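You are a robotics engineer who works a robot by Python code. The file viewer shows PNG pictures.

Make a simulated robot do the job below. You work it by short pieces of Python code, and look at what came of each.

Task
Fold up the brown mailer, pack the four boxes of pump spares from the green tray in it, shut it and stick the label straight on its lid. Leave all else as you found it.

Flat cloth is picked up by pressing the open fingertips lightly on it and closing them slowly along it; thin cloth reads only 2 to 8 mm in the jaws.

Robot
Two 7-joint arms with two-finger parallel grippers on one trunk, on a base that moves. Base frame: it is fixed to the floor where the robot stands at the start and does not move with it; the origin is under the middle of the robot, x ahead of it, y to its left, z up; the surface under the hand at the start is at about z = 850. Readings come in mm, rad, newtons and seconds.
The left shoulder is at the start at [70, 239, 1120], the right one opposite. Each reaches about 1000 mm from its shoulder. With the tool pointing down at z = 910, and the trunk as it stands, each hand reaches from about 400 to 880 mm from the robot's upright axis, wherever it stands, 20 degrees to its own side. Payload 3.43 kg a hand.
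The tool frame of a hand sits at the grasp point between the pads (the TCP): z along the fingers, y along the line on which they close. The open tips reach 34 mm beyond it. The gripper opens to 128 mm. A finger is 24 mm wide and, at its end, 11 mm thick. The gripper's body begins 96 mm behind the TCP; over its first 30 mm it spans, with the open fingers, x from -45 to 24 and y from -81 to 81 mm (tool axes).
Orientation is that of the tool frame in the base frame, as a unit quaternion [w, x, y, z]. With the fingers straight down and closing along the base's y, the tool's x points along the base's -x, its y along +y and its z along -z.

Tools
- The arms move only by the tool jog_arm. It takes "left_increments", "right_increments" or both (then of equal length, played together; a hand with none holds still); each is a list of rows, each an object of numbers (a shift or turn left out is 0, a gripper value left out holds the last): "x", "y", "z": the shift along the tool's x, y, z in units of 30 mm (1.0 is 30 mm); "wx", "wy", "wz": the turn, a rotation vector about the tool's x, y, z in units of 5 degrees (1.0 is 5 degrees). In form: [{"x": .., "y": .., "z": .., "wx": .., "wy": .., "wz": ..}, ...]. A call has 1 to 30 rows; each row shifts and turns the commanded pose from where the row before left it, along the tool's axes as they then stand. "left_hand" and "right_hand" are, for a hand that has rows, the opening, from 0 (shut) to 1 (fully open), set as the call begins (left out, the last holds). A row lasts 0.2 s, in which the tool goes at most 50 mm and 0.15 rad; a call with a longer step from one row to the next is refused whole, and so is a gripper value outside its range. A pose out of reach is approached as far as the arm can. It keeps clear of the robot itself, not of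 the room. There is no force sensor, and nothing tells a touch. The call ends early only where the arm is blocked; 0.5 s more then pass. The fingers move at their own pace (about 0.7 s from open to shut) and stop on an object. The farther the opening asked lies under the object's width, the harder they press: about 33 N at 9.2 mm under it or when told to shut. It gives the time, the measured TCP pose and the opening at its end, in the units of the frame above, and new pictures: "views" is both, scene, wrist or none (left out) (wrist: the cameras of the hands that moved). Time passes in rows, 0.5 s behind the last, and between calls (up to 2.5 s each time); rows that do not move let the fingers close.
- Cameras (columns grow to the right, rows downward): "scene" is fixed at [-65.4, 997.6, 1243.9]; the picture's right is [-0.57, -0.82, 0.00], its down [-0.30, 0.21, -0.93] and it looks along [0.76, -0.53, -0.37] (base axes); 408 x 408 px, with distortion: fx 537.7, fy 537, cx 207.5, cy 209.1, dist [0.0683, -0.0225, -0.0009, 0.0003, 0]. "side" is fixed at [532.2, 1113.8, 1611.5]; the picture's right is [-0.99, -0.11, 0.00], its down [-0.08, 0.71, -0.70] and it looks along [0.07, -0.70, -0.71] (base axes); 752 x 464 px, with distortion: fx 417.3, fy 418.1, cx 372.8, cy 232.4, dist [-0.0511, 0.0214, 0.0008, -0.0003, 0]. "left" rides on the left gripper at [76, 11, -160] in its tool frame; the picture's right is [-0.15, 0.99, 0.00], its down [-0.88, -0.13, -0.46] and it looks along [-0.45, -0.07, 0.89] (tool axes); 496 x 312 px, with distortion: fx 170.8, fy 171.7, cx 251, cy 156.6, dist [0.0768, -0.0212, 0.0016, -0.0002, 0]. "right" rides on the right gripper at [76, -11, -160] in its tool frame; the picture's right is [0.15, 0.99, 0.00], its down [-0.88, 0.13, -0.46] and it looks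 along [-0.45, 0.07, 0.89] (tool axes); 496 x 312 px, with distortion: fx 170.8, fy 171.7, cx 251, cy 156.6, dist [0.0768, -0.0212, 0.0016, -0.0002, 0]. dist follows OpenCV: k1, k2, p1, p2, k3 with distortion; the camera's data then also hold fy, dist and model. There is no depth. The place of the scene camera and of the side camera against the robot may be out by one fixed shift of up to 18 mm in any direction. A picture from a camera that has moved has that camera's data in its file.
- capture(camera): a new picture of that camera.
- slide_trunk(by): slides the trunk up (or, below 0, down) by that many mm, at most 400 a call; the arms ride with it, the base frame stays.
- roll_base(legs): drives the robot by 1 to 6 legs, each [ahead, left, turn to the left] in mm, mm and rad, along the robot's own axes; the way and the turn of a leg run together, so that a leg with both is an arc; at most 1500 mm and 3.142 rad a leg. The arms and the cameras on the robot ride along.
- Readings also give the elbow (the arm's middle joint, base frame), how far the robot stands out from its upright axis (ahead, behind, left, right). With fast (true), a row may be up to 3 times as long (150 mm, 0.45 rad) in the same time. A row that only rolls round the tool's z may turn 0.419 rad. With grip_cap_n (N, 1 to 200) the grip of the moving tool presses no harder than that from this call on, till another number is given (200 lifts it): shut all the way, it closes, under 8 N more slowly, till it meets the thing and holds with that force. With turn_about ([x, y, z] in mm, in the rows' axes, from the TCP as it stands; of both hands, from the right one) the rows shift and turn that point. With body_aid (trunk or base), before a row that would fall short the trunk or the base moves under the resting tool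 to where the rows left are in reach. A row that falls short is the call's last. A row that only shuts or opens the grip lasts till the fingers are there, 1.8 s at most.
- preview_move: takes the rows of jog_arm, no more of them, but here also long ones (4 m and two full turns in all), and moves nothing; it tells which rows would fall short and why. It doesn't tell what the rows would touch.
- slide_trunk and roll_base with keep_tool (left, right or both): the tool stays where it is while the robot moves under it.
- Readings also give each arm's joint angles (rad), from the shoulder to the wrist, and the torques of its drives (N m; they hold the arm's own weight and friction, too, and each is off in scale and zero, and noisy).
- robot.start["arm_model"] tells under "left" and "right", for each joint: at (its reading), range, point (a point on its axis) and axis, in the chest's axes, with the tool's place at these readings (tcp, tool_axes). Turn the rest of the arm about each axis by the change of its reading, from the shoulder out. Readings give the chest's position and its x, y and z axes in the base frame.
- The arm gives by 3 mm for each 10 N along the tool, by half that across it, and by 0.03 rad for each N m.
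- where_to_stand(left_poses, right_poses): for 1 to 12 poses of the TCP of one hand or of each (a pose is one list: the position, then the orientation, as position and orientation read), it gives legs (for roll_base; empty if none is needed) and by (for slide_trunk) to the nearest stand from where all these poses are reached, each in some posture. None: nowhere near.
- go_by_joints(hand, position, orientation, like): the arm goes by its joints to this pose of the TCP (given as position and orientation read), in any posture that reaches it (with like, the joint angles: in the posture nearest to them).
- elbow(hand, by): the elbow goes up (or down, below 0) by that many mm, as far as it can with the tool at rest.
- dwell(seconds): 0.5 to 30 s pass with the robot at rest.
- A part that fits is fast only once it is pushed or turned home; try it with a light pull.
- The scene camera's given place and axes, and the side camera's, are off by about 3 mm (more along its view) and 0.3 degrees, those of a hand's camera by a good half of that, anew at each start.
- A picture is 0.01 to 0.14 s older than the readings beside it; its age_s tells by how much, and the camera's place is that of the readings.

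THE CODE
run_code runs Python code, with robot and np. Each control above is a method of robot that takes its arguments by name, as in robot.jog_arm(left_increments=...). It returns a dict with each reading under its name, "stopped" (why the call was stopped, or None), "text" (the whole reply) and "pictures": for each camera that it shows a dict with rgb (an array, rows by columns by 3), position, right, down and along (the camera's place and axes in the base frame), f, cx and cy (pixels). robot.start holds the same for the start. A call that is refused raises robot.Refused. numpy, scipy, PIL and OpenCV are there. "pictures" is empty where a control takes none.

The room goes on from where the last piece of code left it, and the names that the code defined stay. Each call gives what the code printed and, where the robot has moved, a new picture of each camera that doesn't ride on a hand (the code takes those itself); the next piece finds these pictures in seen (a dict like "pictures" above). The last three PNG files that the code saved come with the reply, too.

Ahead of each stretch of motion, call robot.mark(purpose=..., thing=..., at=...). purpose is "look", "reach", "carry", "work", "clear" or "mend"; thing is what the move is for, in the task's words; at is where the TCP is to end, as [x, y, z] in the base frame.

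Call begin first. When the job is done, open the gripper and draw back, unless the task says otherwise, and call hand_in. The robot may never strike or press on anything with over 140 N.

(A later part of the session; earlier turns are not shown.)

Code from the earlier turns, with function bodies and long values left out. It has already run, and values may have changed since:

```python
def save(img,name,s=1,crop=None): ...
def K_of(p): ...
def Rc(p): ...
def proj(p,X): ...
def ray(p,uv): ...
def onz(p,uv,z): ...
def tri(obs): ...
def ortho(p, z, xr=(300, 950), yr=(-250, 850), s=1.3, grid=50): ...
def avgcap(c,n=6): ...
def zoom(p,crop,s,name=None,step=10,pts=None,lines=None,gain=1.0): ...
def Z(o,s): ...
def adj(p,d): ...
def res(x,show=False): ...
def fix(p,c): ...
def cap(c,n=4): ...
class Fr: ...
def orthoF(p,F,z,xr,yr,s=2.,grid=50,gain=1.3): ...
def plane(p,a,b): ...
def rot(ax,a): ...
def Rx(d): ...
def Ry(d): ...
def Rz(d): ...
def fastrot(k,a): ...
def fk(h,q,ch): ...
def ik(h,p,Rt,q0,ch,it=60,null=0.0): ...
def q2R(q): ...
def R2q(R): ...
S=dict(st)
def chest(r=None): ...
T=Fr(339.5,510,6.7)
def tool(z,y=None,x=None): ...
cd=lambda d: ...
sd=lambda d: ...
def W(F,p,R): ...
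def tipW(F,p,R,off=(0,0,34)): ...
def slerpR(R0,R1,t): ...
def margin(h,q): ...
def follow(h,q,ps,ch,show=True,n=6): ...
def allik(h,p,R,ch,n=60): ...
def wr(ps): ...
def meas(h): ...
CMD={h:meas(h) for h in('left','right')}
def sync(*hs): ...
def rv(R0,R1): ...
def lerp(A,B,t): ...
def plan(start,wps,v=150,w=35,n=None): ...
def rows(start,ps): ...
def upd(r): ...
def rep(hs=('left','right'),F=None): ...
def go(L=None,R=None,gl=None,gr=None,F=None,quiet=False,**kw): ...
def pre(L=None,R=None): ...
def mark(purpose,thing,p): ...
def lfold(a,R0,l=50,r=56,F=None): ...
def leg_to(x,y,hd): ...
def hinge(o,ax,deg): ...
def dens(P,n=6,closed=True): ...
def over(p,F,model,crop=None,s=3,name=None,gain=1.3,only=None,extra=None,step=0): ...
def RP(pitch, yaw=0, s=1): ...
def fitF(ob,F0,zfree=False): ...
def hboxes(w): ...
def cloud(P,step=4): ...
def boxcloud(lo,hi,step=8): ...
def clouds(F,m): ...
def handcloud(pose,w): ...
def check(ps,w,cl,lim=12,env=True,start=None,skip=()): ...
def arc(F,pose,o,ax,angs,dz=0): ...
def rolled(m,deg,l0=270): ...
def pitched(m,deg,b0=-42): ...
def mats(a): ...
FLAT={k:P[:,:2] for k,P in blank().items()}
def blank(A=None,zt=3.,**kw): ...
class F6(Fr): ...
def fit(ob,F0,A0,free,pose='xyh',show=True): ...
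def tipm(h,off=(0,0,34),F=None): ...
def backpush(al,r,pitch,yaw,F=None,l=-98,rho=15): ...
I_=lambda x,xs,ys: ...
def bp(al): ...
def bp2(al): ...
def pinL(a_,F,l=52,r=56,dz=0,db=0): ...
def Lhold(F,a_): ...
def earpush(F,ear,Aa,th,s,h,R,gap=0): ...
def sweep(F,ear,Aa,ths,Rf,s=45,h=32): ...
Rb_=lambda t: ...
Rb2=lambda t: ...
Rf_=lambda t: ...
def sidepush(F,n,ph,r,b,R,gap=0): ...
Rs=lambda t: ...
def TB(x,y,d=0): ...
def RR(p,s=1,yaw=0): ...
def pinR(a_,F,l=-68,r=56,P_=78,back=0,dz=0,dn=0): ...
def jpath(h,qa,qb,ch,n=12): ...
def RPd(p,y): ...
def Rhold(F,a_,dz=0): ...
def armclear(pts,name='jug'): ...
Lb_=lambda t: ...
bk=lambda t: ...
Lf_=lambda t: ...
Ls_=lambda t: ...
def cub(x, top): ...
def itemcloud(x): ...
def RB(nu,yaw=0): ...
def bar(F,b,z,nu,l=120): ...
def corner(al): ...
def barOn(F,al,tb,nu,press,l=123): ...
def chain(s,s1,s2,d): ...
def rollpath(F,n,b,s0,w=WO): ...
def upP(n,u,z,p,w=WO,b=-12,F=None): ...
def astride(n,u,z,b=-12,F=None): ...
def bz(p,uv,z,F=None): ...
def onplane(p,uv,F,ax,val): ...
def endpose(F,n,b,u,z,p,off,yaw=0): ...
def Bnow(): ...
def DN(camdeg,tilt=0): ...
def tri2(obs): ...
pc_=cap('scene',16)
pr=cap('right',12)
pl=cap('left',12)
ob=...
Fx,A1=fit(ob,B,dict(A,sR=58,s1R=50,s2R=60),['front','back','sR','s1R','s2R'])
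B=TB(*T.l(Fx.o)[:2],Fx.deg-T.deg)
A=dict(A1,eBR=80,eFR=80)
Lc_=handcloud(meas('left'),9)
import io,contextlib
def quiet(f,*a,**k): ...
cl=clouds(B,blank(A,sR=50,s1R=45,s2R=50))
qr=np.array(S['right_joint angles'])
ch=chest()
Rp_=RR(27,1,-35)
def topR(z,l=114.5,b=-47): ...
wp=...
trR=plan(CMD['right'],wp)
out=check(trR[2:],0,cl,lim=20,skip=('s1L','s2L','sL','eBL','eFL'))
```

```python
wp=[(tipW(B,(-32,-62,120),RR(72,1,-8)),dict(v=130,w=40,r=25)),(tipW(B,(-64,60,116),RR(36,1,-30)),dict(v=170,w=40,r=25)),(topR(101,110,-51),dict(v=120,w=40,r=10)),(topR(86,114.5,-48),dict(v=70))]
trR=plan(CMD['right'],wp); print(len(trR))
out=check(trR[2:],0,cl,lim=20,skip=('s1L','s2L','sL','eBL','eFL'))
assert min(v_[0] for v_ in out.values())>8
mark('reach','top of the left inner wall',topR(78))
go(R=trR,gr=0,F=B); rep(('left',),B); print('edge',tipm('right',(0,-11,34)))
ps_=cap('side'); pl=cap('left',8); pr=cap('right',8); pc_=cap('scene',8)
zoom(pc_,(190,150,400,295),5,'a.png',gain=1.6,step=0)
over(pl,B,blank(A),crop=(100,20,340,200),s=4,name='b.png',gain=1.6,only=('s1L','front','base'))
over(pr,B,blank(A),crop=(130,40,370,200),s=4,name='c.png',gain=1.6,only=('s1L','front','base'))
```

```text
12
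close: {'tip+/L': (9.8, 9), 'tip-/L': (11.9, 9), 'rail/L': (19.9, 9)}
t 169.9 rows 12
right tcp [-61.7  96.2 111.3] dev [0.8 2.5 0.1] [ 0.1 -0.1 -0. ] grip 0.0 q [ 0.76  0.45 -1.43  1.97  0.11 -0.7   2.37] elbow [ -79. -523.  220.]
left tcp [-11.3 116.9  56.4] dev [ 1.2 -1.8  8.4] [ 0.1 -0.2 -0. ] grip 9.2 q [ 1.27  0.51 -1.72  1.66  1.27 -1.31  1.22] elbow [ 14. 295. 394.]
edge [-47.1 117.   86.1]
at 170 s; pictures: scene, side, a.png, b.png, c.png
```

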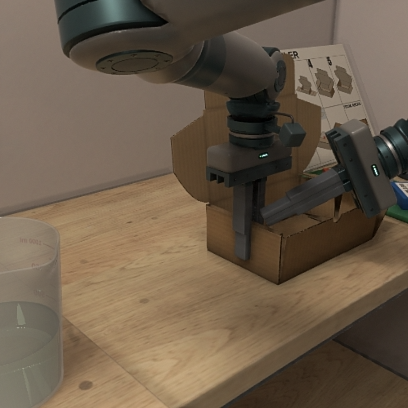

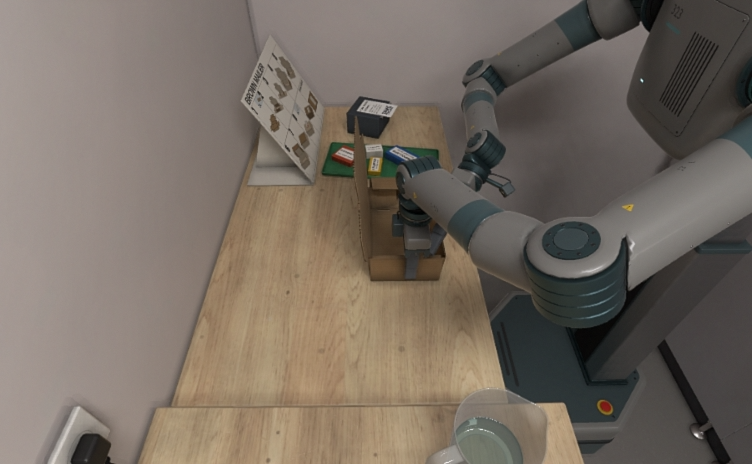

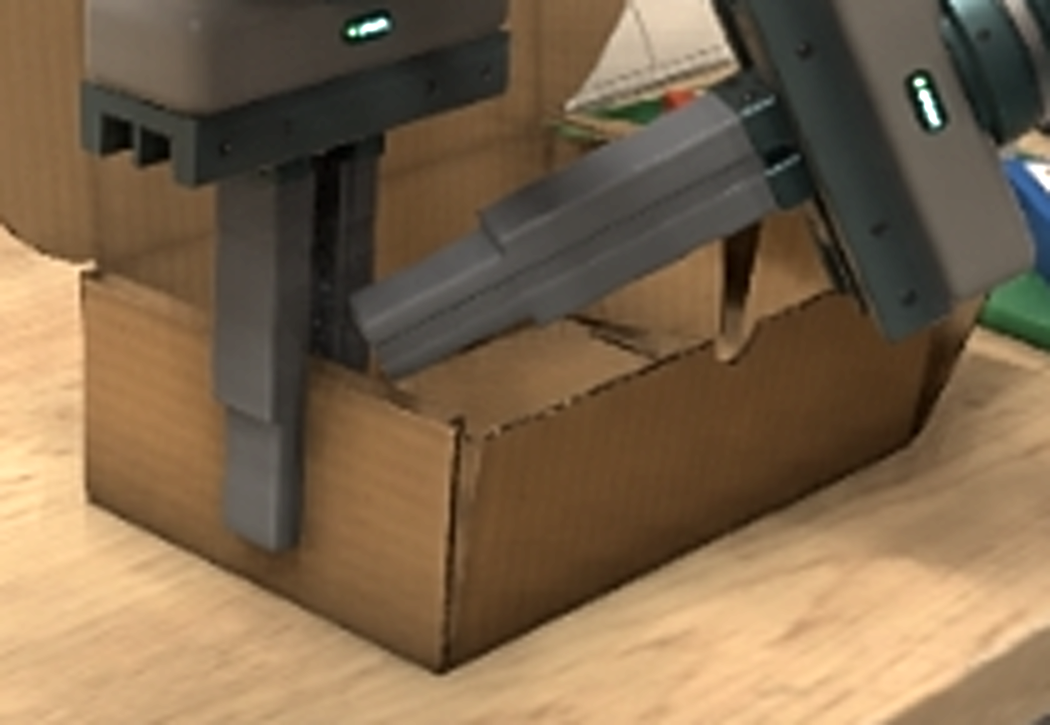

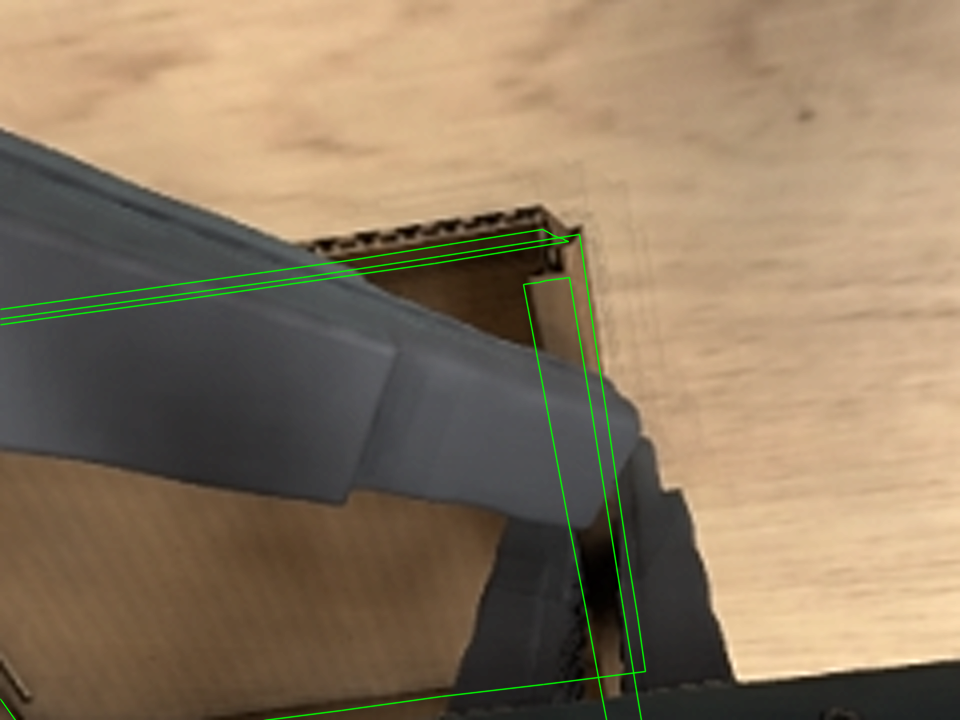

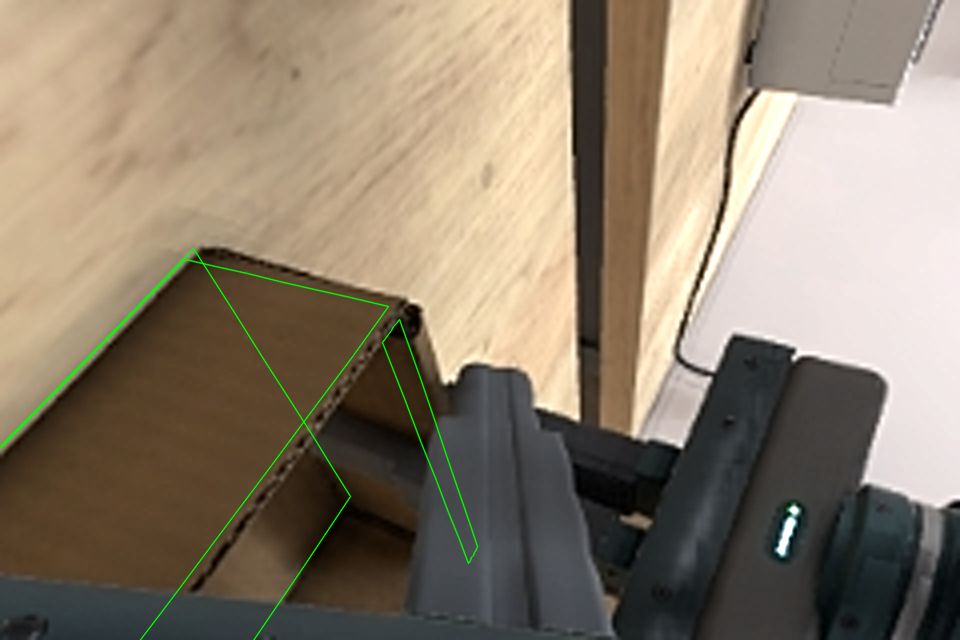

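```python
mark('work','top of the left inner wall',topR(78))
go(R=plan(CMD['right'],[topR(80,112.5,-48),topR(72,112.5,-48)],v=20),F=B); rep(('left',),B); print('edge',tipm('right',(0,-11,34)))
pc2=cap('scene',16); pl=cap('left',8); pr=cap('right',8)
zoom(pc2,(198,192,298,252),10,'a.png',gain=1.7,step=0)
zoom(pc_,(198,192,298,252),10,'b.png',gain=1.7,step=0)
zoom(pr,(170,80,290,200),7,'c.png',gain=1.8,step=0)
```

```text
t 171.2 rows 5
right tcp [-60.3  93.2 104.1] dev [2.2 1.4 6.9] [ 0.6 -0.7  0. ] grip 0.0 q [ 0.73  0.45 -1.42  1.95  0.09 -0.67  2.36] elbow [ -87. -524.  214.]
left tcp [-11.3 116.9  56.3] dev [ 1.2 -1.8  8.3] [ 0.1 -0.2 -0. ] grip 9.1 q [ 1.27  0.51 -1.72  1.66  1.27 -1.31  1.21] elbow [ 16. 293. 391.]
edge [-45.5 114.2  79.3]
at 171 s; pictures: scene, side, a.png, b.png, c.png
```

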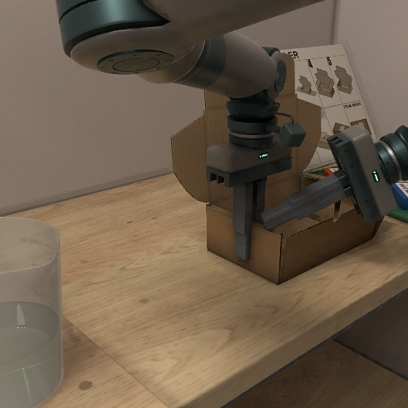

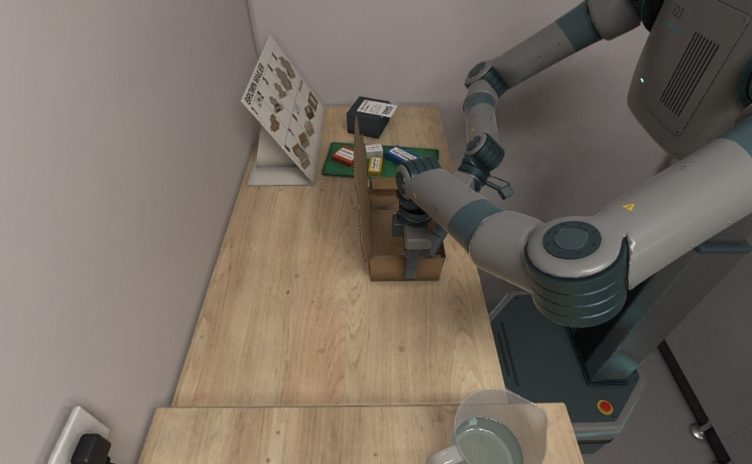

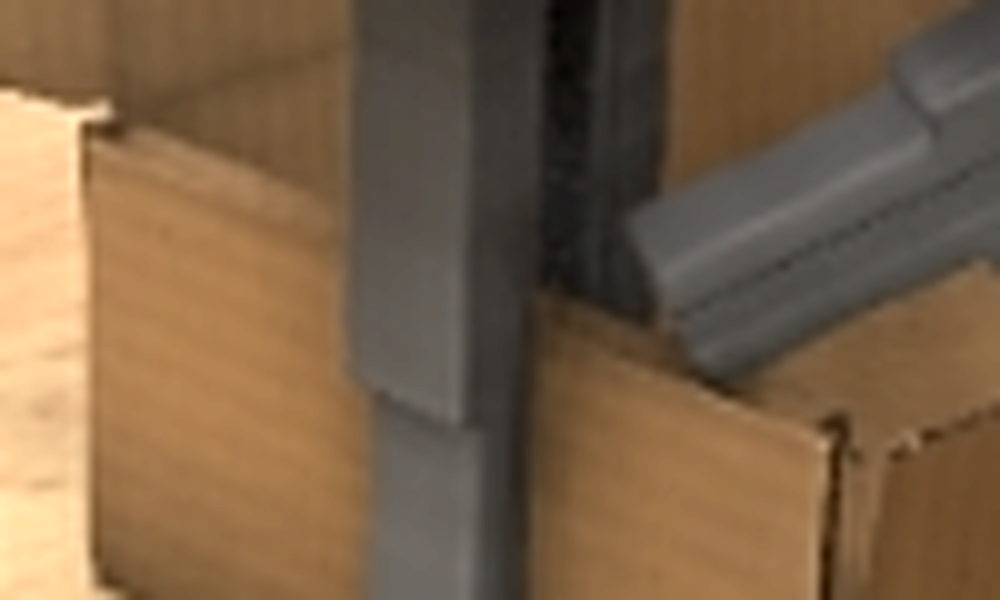

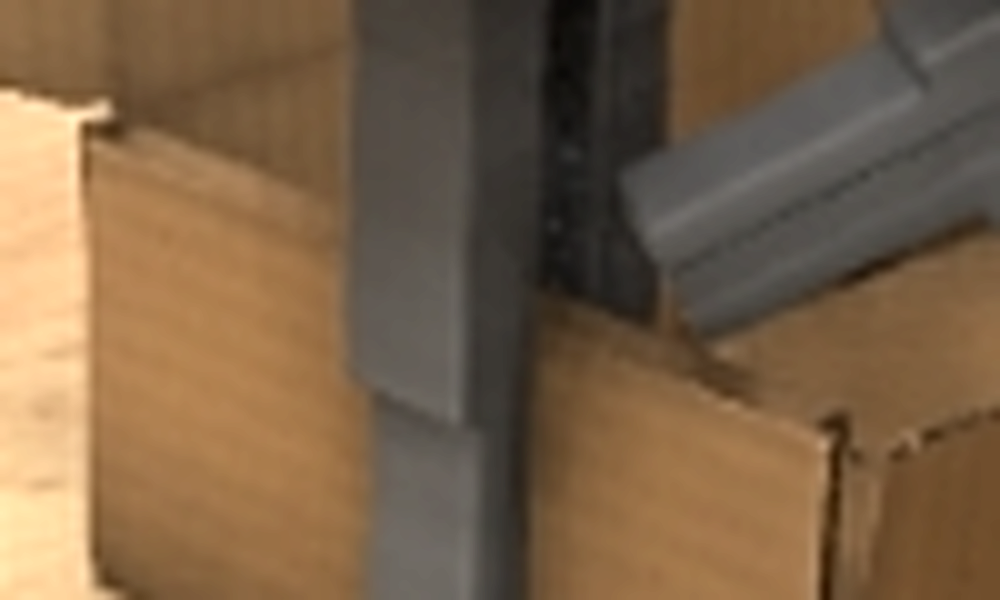

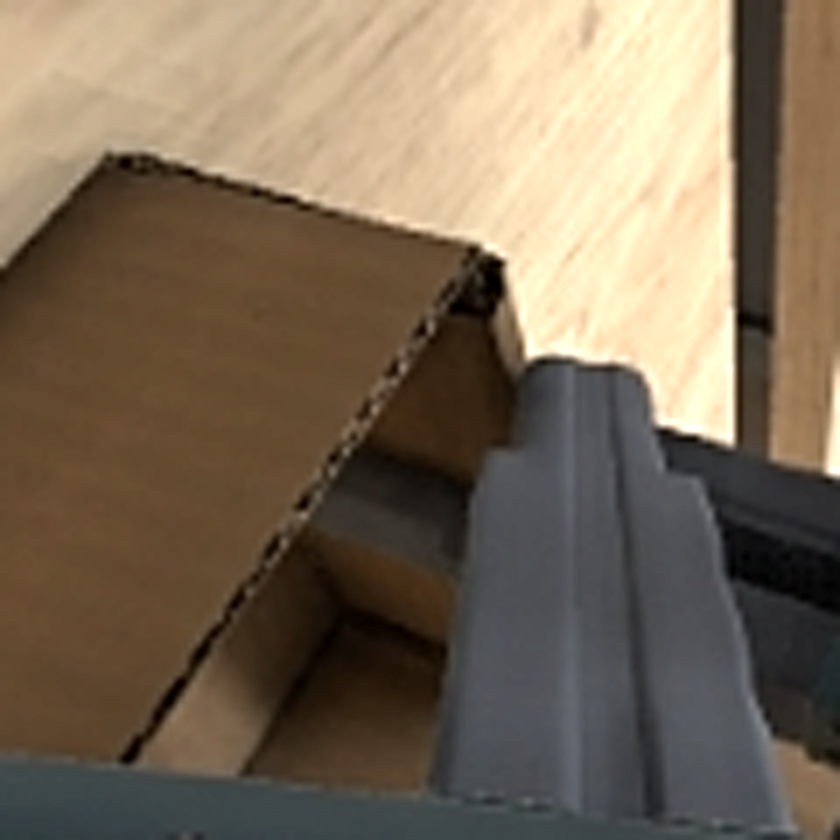

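```python
go(L=[CMD['left']],gl=0,grip_cap_n=200,F=B); print('edge',tipm('right',(0,-11,34)))
pc3=cap('scene',16)
go(L=plan(CMD['left'],[astride('L',3.3,22,-11.5)],n=3),gl=0.17,F=B); print('edge',tipm('right',(0,-11,34)))
pc_=cap('scene',16); pl=cap('left',8); pr=cap('right',8)
zoom(pc3,(198,192,298,252),10,'a.png',gain=1.7,step=0)
zoom(pc_,(198,192,298,252),10,'b.png',gain=1.7,step=0)
zoom(pl,(190,50,290,200),6,'c.png',gain=1.8,step=0)
```

```text
t 171.7 rows 1
left tcp [-11.3 116.9  56.3] dev [ 1.2 -1.8  8.3] [ 0.1 -0.2 -0. ] grip 8.7 q [ 1.27  0.51 -1.72  1.66  1.27 -1.31  1.21] elbow [ 16. 293. 391.]
edge [-45.6 114.1  79.1]
t 173.5 rows 3
left tcp [ -8.7 115.1  56.1] dev [ 2.8 -1.6  0.1] [ 0.1 -0.2 -0.1] grip 21.7 q [ 1.27  0.5  -1.72  1.66  1.26 -1.31  1.22] elbow [ 20. 291. 390.]
edge [-45.6 114.2  79.1]
at 174 s; pictures: scene, side, a.png, b.png, c.png
```

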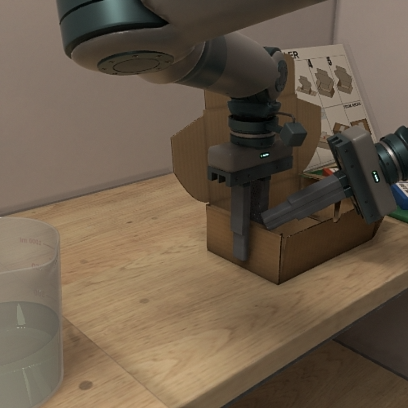

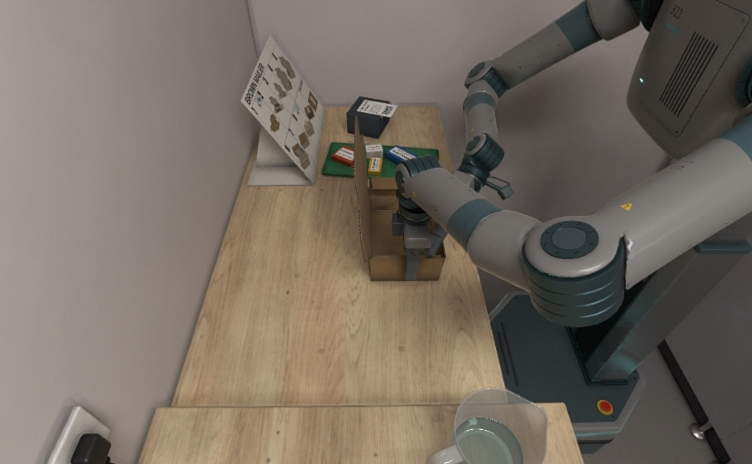

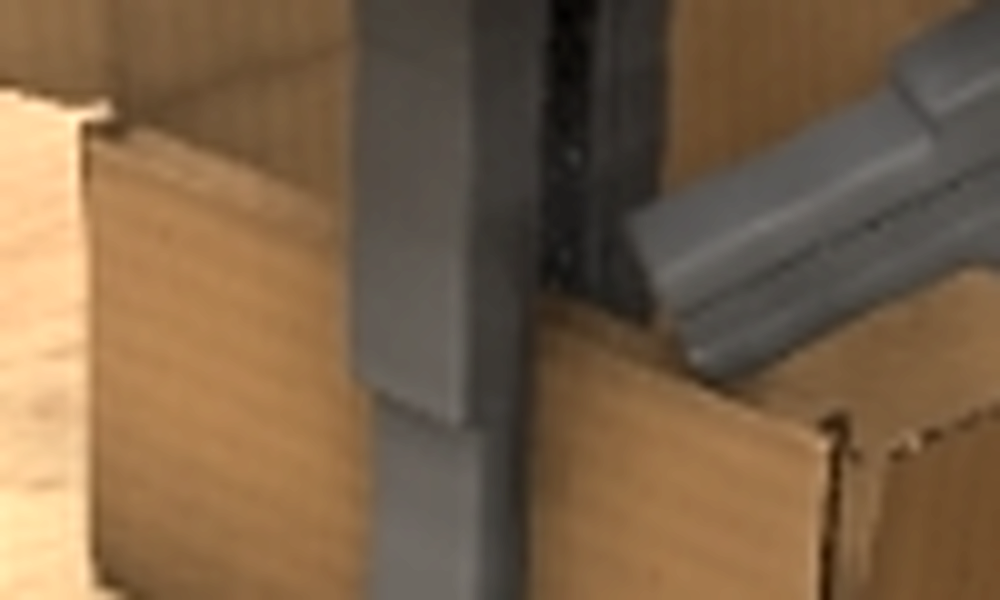

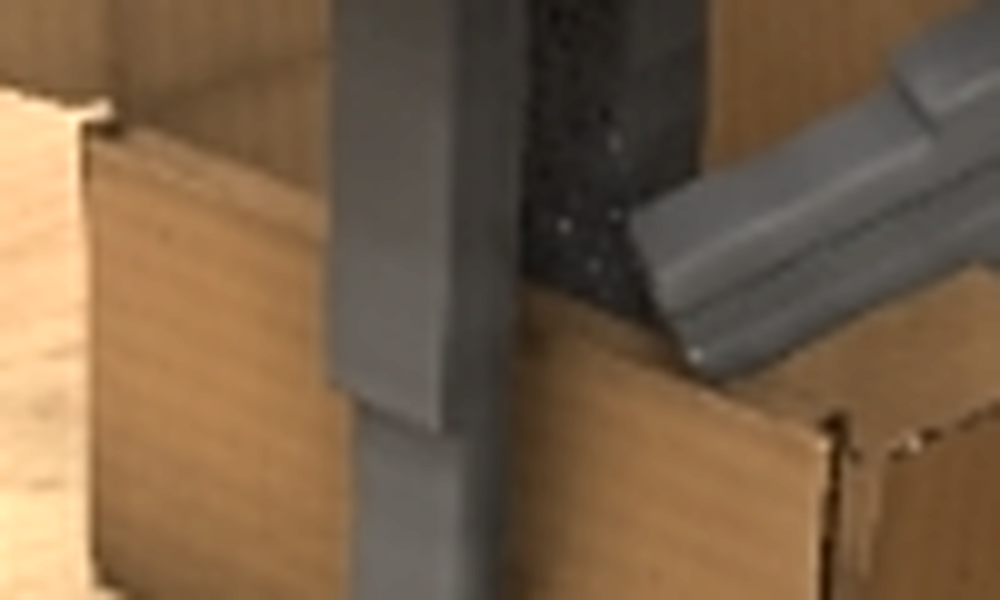

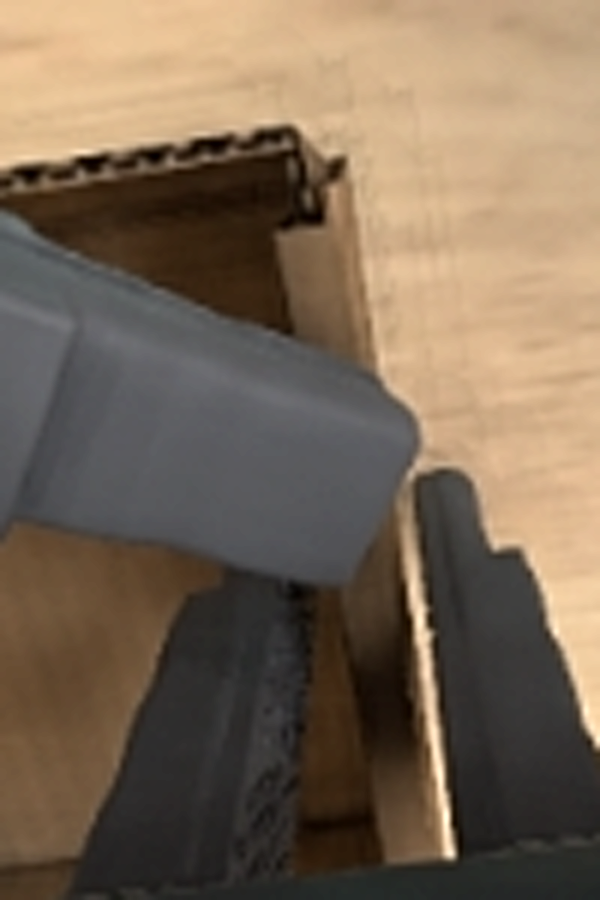

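```python
ps={c:cap(c) for c in ['scene','side','left','right']}
zoom(ps['side'],(200,100,600,400),3,'a.png',step=0,gain=1.2)
zoom(ps['scene'],(0,0,408,408),2,'b.png',step=0,gain=1.2)
save(np.vstack([ps['left']['rgb'],ps['right']['rgb']]),'c.png',2)
print(rep('LR',B))
```

```text
Traceback (most recent call last):
  File "code129", line 5, in <module>
    print(rep('LR',B))
          ~~~^^^^^^^^
  File "code14", line 46, in rep
    p,R=meas(h); print(h,'tcp',F.l(p).round(1),'dev',((p-CMD[h][0])@F.R).round(1),np.degrees(F.R.T@R@rv(CMD[h][1],R)).round(1),'grip',S[h+'_grip_width'],'q',np.round(S[h+'_joint angles'],2),'elbow',T.l(S[h+'_elbow']).round(0))
        ~~~~^^^
  File "code14", line 2, in meas
    def meas(h): return np.array(S[h+'_position'],float),q2R(S[h+'_orientation'])
                                 ~^^^^^^^^^^^^^^^
KeyError: 'L_position'
at 174 s; pictures: a.png, b.png, c.png
```

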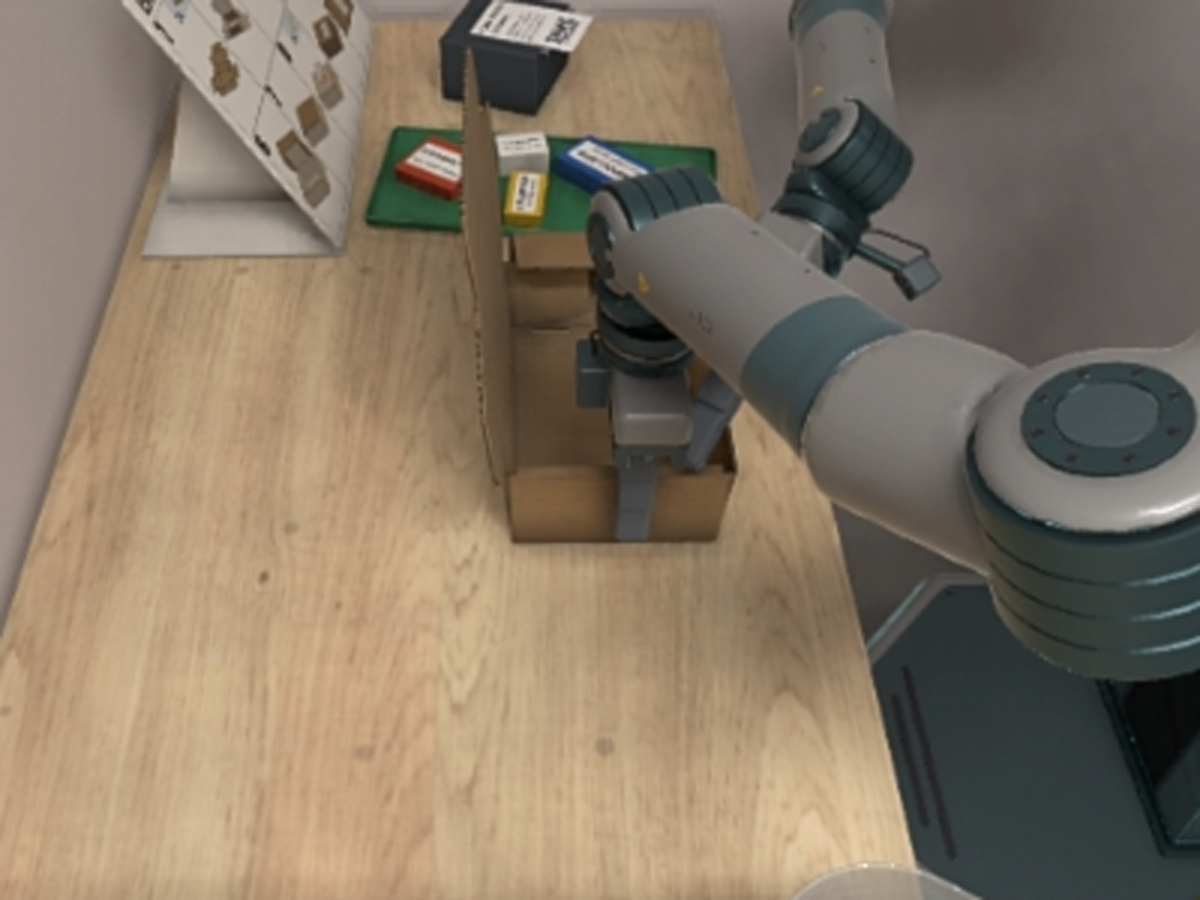

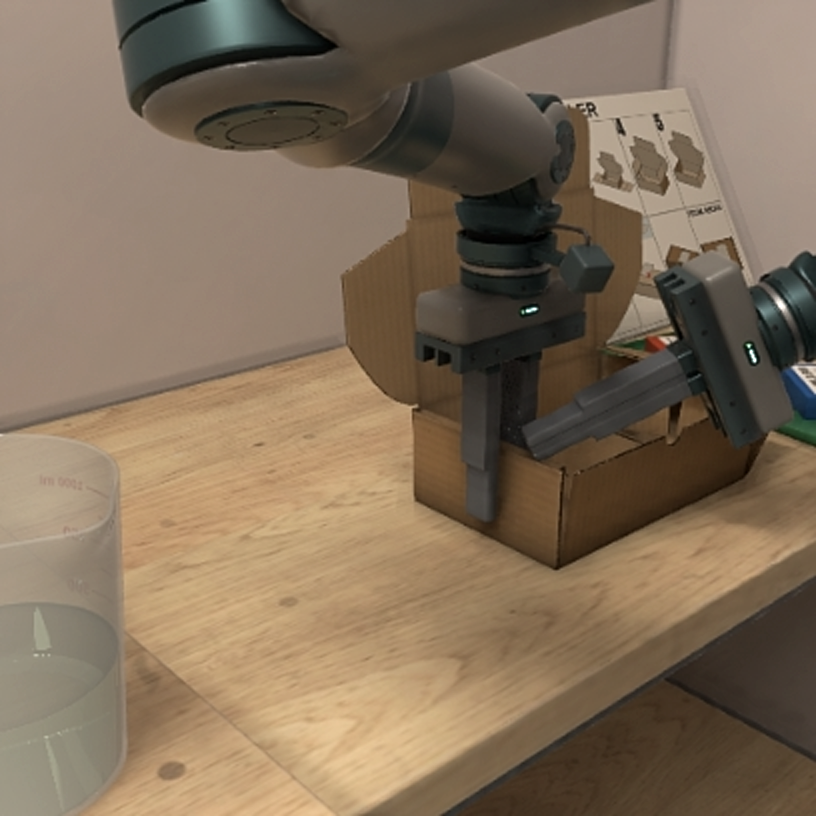

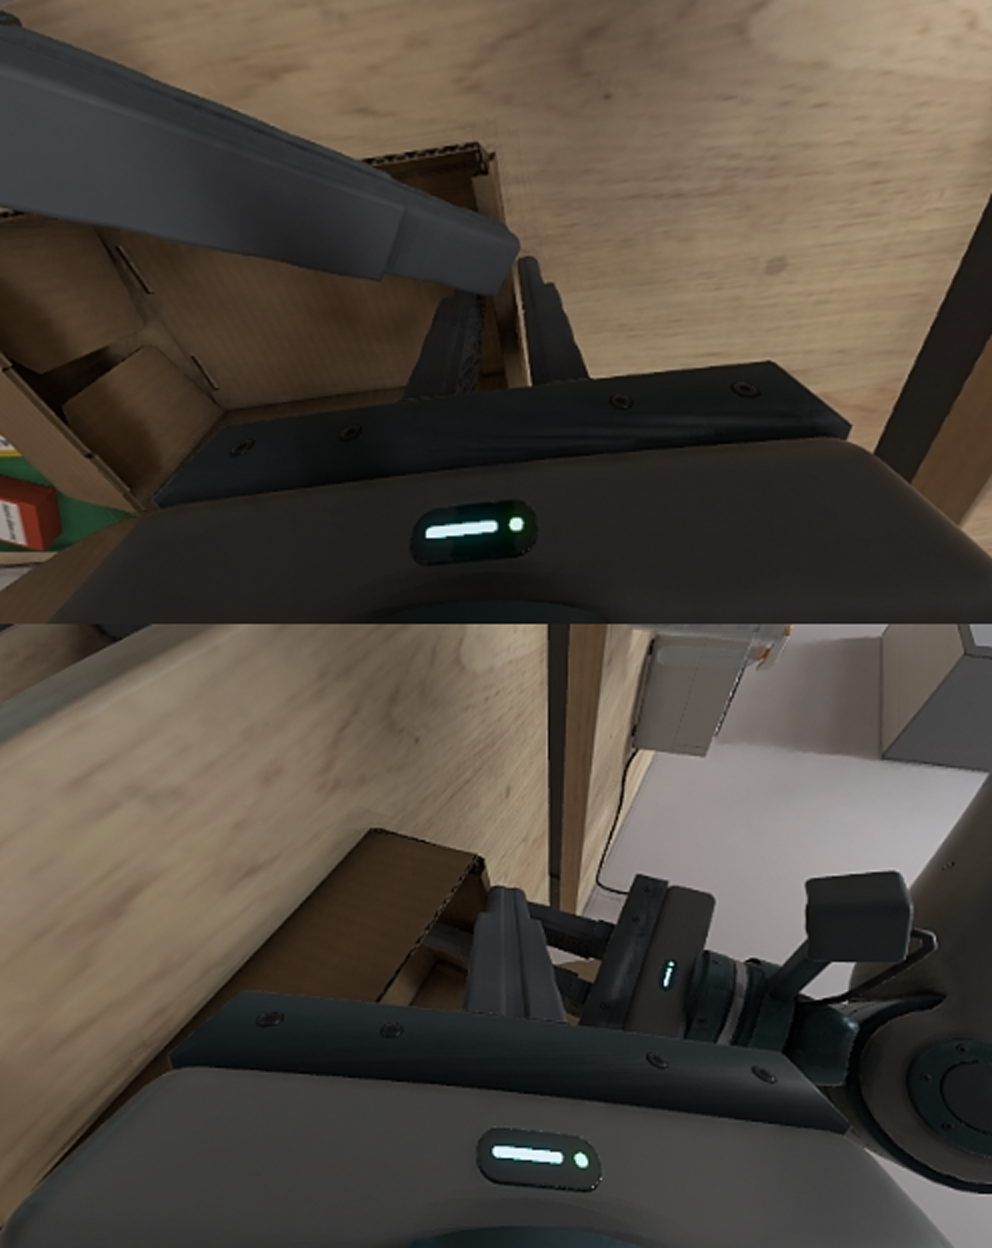

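```python
import linecache
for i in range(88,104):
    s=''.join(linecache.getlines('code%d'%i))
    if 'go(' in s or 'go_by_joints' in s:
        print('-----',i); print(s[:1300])
rep(F=B)
```

```text
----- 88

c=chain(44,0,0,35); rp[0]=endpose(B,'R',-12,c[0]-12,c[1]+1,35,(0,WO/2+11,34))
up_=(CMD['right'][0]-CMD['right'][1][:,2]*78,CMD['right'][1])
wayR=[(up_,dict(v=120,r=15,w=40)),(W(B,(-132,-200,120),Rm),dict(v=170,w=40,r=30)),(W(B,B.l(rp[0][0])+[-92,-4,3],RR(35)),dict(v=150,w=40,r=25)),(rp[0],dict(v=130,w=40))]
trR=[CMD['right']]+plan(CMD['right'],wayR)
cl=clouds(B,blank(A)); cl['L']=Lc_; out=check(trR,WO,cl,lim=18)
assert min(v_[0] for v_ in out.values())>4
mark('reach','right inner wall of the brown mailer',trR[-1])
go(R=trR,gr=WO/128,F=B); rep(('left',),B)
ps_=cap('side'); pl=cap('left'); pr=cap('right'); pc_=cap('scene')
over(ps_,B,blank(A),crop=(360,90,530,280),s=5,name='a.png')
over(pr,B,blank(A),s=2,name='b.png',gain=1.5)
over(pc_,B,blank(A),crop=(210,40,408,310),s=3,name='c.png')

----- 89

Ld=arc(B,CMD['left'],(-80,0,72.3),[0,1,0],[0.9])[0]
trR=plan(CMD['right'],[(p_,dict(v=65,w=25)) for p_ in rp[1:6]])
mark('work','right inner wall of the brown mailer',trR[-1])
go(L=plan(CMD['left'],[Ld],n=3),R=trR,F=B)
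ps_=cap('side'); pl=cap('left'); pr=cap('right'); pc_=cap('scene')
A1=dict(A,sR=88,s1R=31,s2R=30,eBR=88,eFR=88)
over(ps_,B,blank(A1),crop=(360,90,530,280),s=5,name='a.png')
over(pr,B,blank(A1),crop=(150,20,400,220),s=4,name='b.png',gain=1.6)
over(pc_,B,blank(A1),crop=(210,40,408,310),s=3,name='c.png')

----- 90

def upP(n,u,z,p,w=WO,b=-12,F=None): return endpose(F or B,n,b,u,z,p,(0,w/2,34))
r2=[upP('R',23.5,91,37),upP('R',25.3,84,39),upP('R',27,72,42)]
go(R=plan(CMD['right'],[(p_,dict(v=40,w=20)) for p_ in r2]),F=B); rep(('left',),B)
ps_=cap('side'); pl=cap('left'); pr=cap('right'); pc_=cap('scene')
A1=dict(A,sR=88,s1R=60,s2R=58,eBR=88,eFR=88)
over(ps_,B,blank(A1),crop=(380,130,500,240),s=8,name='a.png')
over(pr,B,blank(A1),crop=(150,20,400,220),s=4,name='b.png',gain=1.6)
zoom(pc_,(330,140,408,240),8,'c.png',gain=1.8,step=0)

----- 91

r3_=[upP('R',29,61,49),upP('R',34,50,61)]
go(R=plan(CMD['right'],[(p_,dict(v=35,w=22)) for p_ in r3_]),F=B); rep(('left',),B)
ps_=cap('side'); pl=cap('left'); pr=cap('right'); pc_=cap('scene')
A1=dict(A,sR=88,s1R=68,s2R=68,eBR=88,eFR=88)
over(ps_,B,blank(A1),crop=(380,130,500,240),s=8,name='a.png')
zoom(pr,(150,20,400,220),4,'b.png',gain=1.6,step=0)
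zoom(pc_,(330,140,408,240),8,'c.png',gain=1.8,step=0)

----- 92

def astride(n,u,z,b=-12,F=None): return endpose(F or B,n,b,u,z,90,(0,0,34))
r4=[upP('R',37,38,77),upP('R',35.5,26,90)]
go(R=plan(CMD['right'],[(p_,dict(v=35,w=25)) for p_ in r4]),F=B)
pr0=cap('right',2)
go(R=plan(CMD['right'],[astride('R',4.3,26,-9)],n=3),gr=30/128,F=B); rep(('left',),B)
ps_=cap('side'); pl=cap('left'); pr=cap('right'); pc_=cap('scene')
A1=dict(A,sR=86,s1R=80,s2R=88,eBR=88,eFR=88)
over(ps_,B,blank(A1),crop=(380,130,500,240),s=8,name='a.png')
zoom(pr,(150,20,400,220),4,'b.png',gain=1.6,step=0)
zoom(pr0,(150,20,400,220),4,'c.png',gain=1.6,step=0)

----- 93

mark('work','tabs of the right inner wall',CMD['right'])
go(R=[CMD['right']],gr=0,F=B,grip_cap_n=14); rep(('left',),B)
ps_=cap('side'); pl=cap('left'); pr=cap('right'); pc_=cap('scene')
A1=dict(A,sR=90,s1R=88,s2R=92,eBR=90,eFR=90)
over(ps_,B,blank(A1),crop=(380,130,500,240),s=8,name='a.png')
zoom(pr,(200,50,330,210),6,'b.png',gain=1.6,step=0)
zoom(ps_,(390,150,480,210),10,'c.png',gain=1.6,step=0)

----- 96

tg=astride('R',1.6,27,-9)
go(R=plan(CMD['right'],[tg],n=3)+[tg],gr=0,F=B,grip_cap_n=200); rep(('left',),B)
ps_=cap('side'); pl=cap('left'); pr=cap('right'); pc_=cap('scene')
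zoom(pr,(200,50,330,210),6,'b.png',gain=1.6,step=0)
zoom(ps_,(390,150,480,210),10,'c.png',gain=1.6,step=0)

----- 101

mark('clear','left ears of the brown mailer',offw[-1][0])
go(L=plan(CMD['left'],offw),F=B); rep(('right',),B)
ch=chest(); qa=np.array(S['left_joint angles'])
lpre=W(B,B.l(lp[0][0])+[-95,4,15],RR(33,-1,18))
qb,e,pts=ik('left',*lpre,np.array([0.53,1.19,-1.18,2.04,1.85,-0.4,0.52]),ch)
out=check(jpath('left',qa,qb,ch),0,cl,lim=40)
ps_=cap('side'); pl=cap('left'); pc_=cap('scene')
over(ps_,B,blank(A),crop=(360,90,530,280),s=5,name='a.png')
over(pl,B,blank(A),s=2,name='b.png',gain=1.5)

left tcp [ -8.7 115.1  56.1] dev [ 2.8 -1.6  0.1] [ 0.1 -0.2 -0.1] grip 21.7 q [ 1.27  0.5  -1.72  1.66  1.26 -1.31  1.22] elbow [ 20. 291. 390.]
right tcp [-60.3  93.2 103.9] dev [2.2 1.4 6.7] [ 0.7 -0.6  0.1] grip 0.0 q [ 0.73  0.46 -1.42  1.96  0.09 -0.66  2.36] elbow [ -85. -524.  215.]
at 174 s; pictures: none, as the robot has not moved
```

```python
mark('clear','top of the left inner wall',topR(104,100,-52))
go(R=plan(CMD['right'],[(topR(90,112,-49),dict(v=60,r=6)),(topR(104,100,-52),dict(v=90))]),F=B); rep(('left',),B)
pc_=cap('scene',16); pl=cap('left',8); pr=cap('right',8); ps_=cap('side',8)
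zoom(pc_,(198,182,318,292),8,'a.png',gain=1.7,step=0)
zoom(pl,(190,50,290,200),6,'b.png',gain=1.8,step=0)
over(pl,B,blank(A),crop=(0,60,290,290),s=4,name='c.png',gain=1.7)
```

```text
t 175.3 rows 4
right tcp [-63.4  82.6 129.2] dev [ 3.1  3.4 -0. ] [-0.1 -0.1 -0.1] grip 0.0 q [ 0.78  0.49 -1.43  2.04  0.14 -0.73  2.37] elbow [ -77. -540.  234.]
left tcp [ -7.7 114.5  55.7] dev [ 3.8 -2.2 -0.3] [ 0.1 -0.1 -0.1] grip 21.7 q [ 1.27  0.51 -1.72  1.66  1.26 -1.31  1.22] elbow [ 19. 291. 390.]
at 175 s; pictures: scene, side, a.png, b.png, c.png
```

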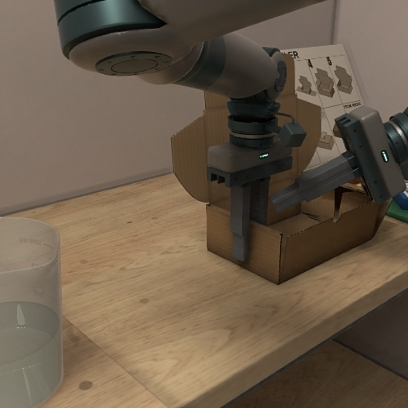

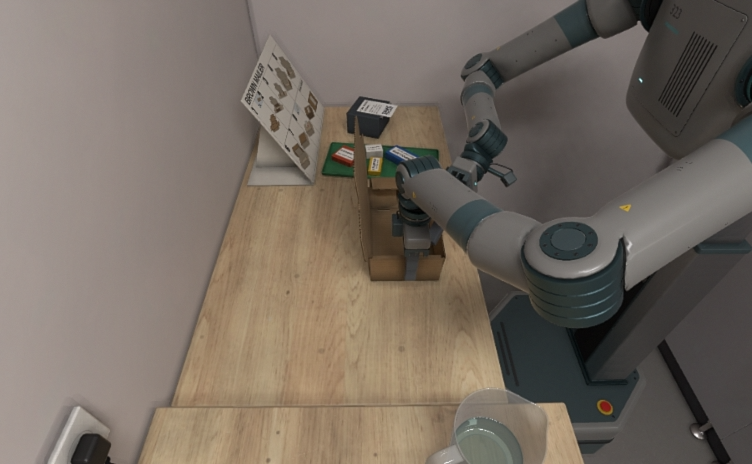

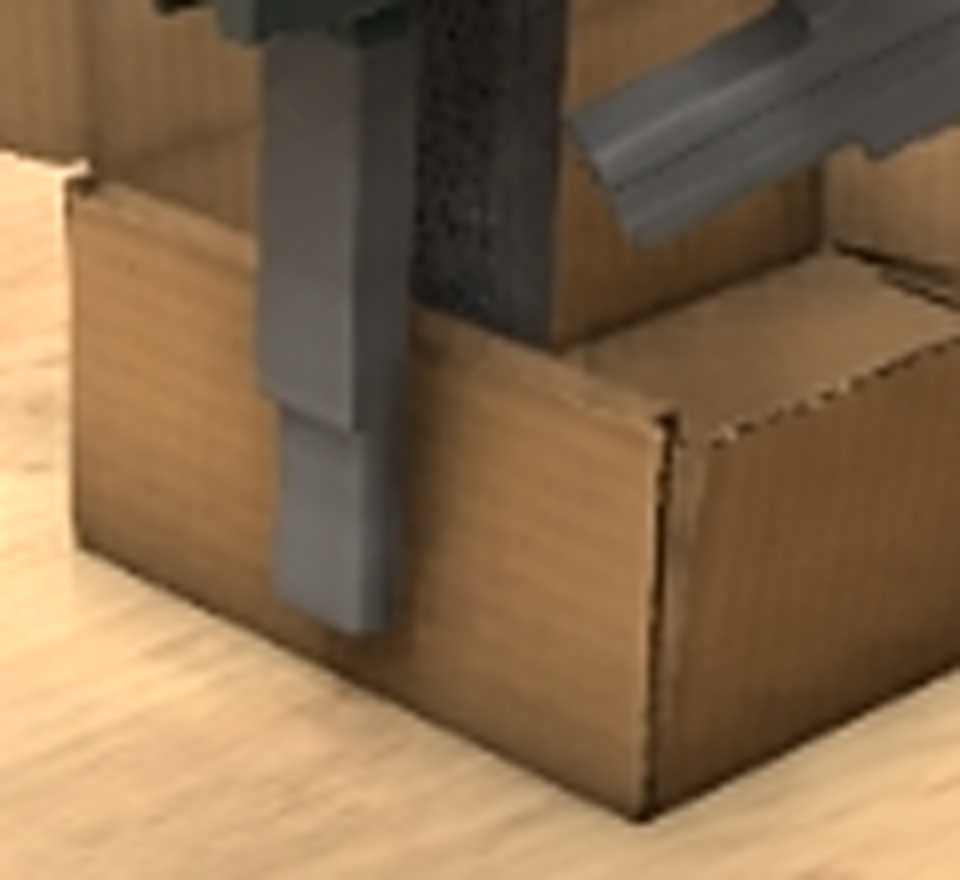

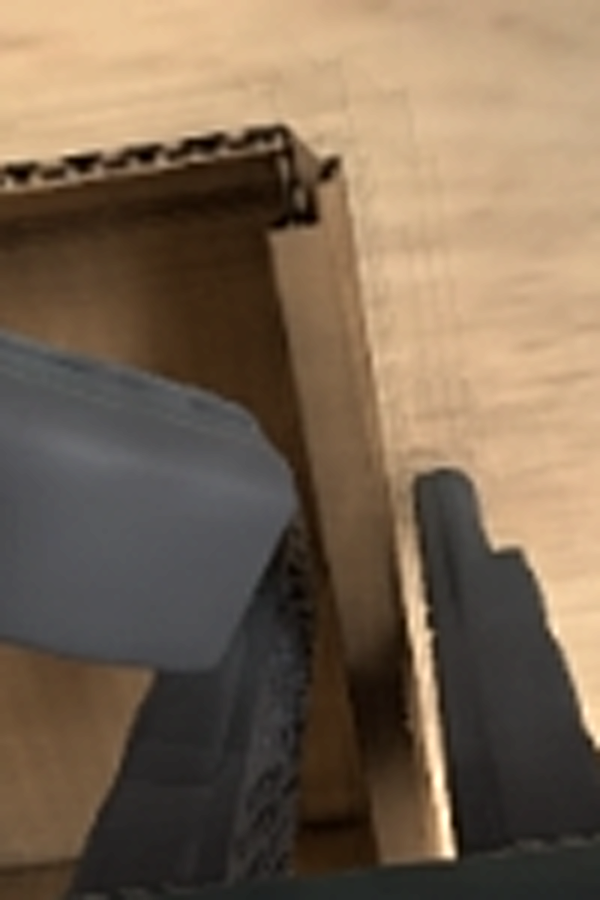

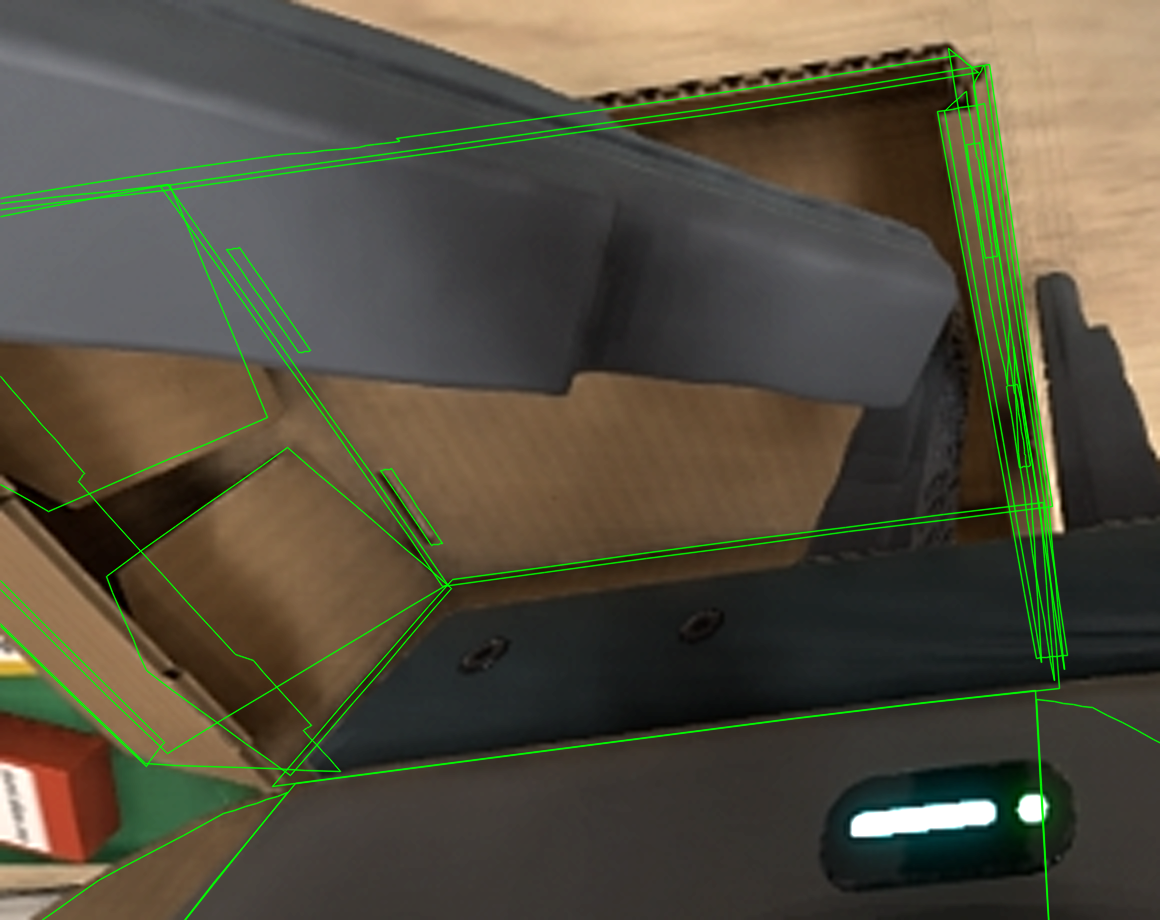

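```python
over(ps_,B,blank(A),crop=(355,160,455,240),s=10,name='a.png',step=10,only=('sR','s1R','s2R','eBR','back','base'))
zoom(pl,(0,130,110,270),7,'b.png',gain=1.7,step=10)
over(pc_,B,blank(A),crop=(290,160,408,270),s=8,name='c.png',step=10,gain=1.7,only=('sR','s1R','s2R','front'))
print({k:v.round(1).tolist() for k,v in FLAT.items() if k in('s2R','sR','s1R','eBR','eFR')})
print([k for k in S])
```

```text
{'eBR': [[80.0, -116.5], [80.0, -189.0], [135.0, -189.0], [147.0, -165.0], [150.0, -116.5]], 'eFR': [[-80.0, -116.5], [-80.0, -189.0], [-135.0, -189.0], [-147.0, -165.0], [-150.0, -116.5]], 'sR': [[-76.5, -120.0], [76.5, -120.0], [76.5, -195.5], [-76.5, -195.5]], 's1R': [[-73.0, -195.5], [73.0, -195.5], [73.0, -204.5], [-73.0, -204.5]], 's2R': [[-73.0, -204.5], [73.0, -204.5], [71.0, -278.0], [54.0, -278.0], [52.0, -282.0], [28.0, -282.0], [26.0, -278.0], [-26.0, -278.0], [-28.0, -282.0], [-52.0, -282.0], [-54.0, -278.0], [-71.0, -278.0]]}
['stopped', 'text', 't', 'left_position', 'left_orientation', 'left_grip_width', 'left_joint angles', 'left_joint torques', 'left_elbow', 'right_position', 'right_orientation', 'right_grip_width', 'right_joint angles', 'right_joint torques', 'right_elbow', 'trunk travel left (down, up)', 'robot x, y, heading', 'stands out', 'chest position', 'chest axes', 'pictures', 'arm_model', "left joints allow a turn about the tool's z of", "right joints allow a turn about the tool's z of"]
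at 175 s; pictures: a.png, b.png, c.png
```

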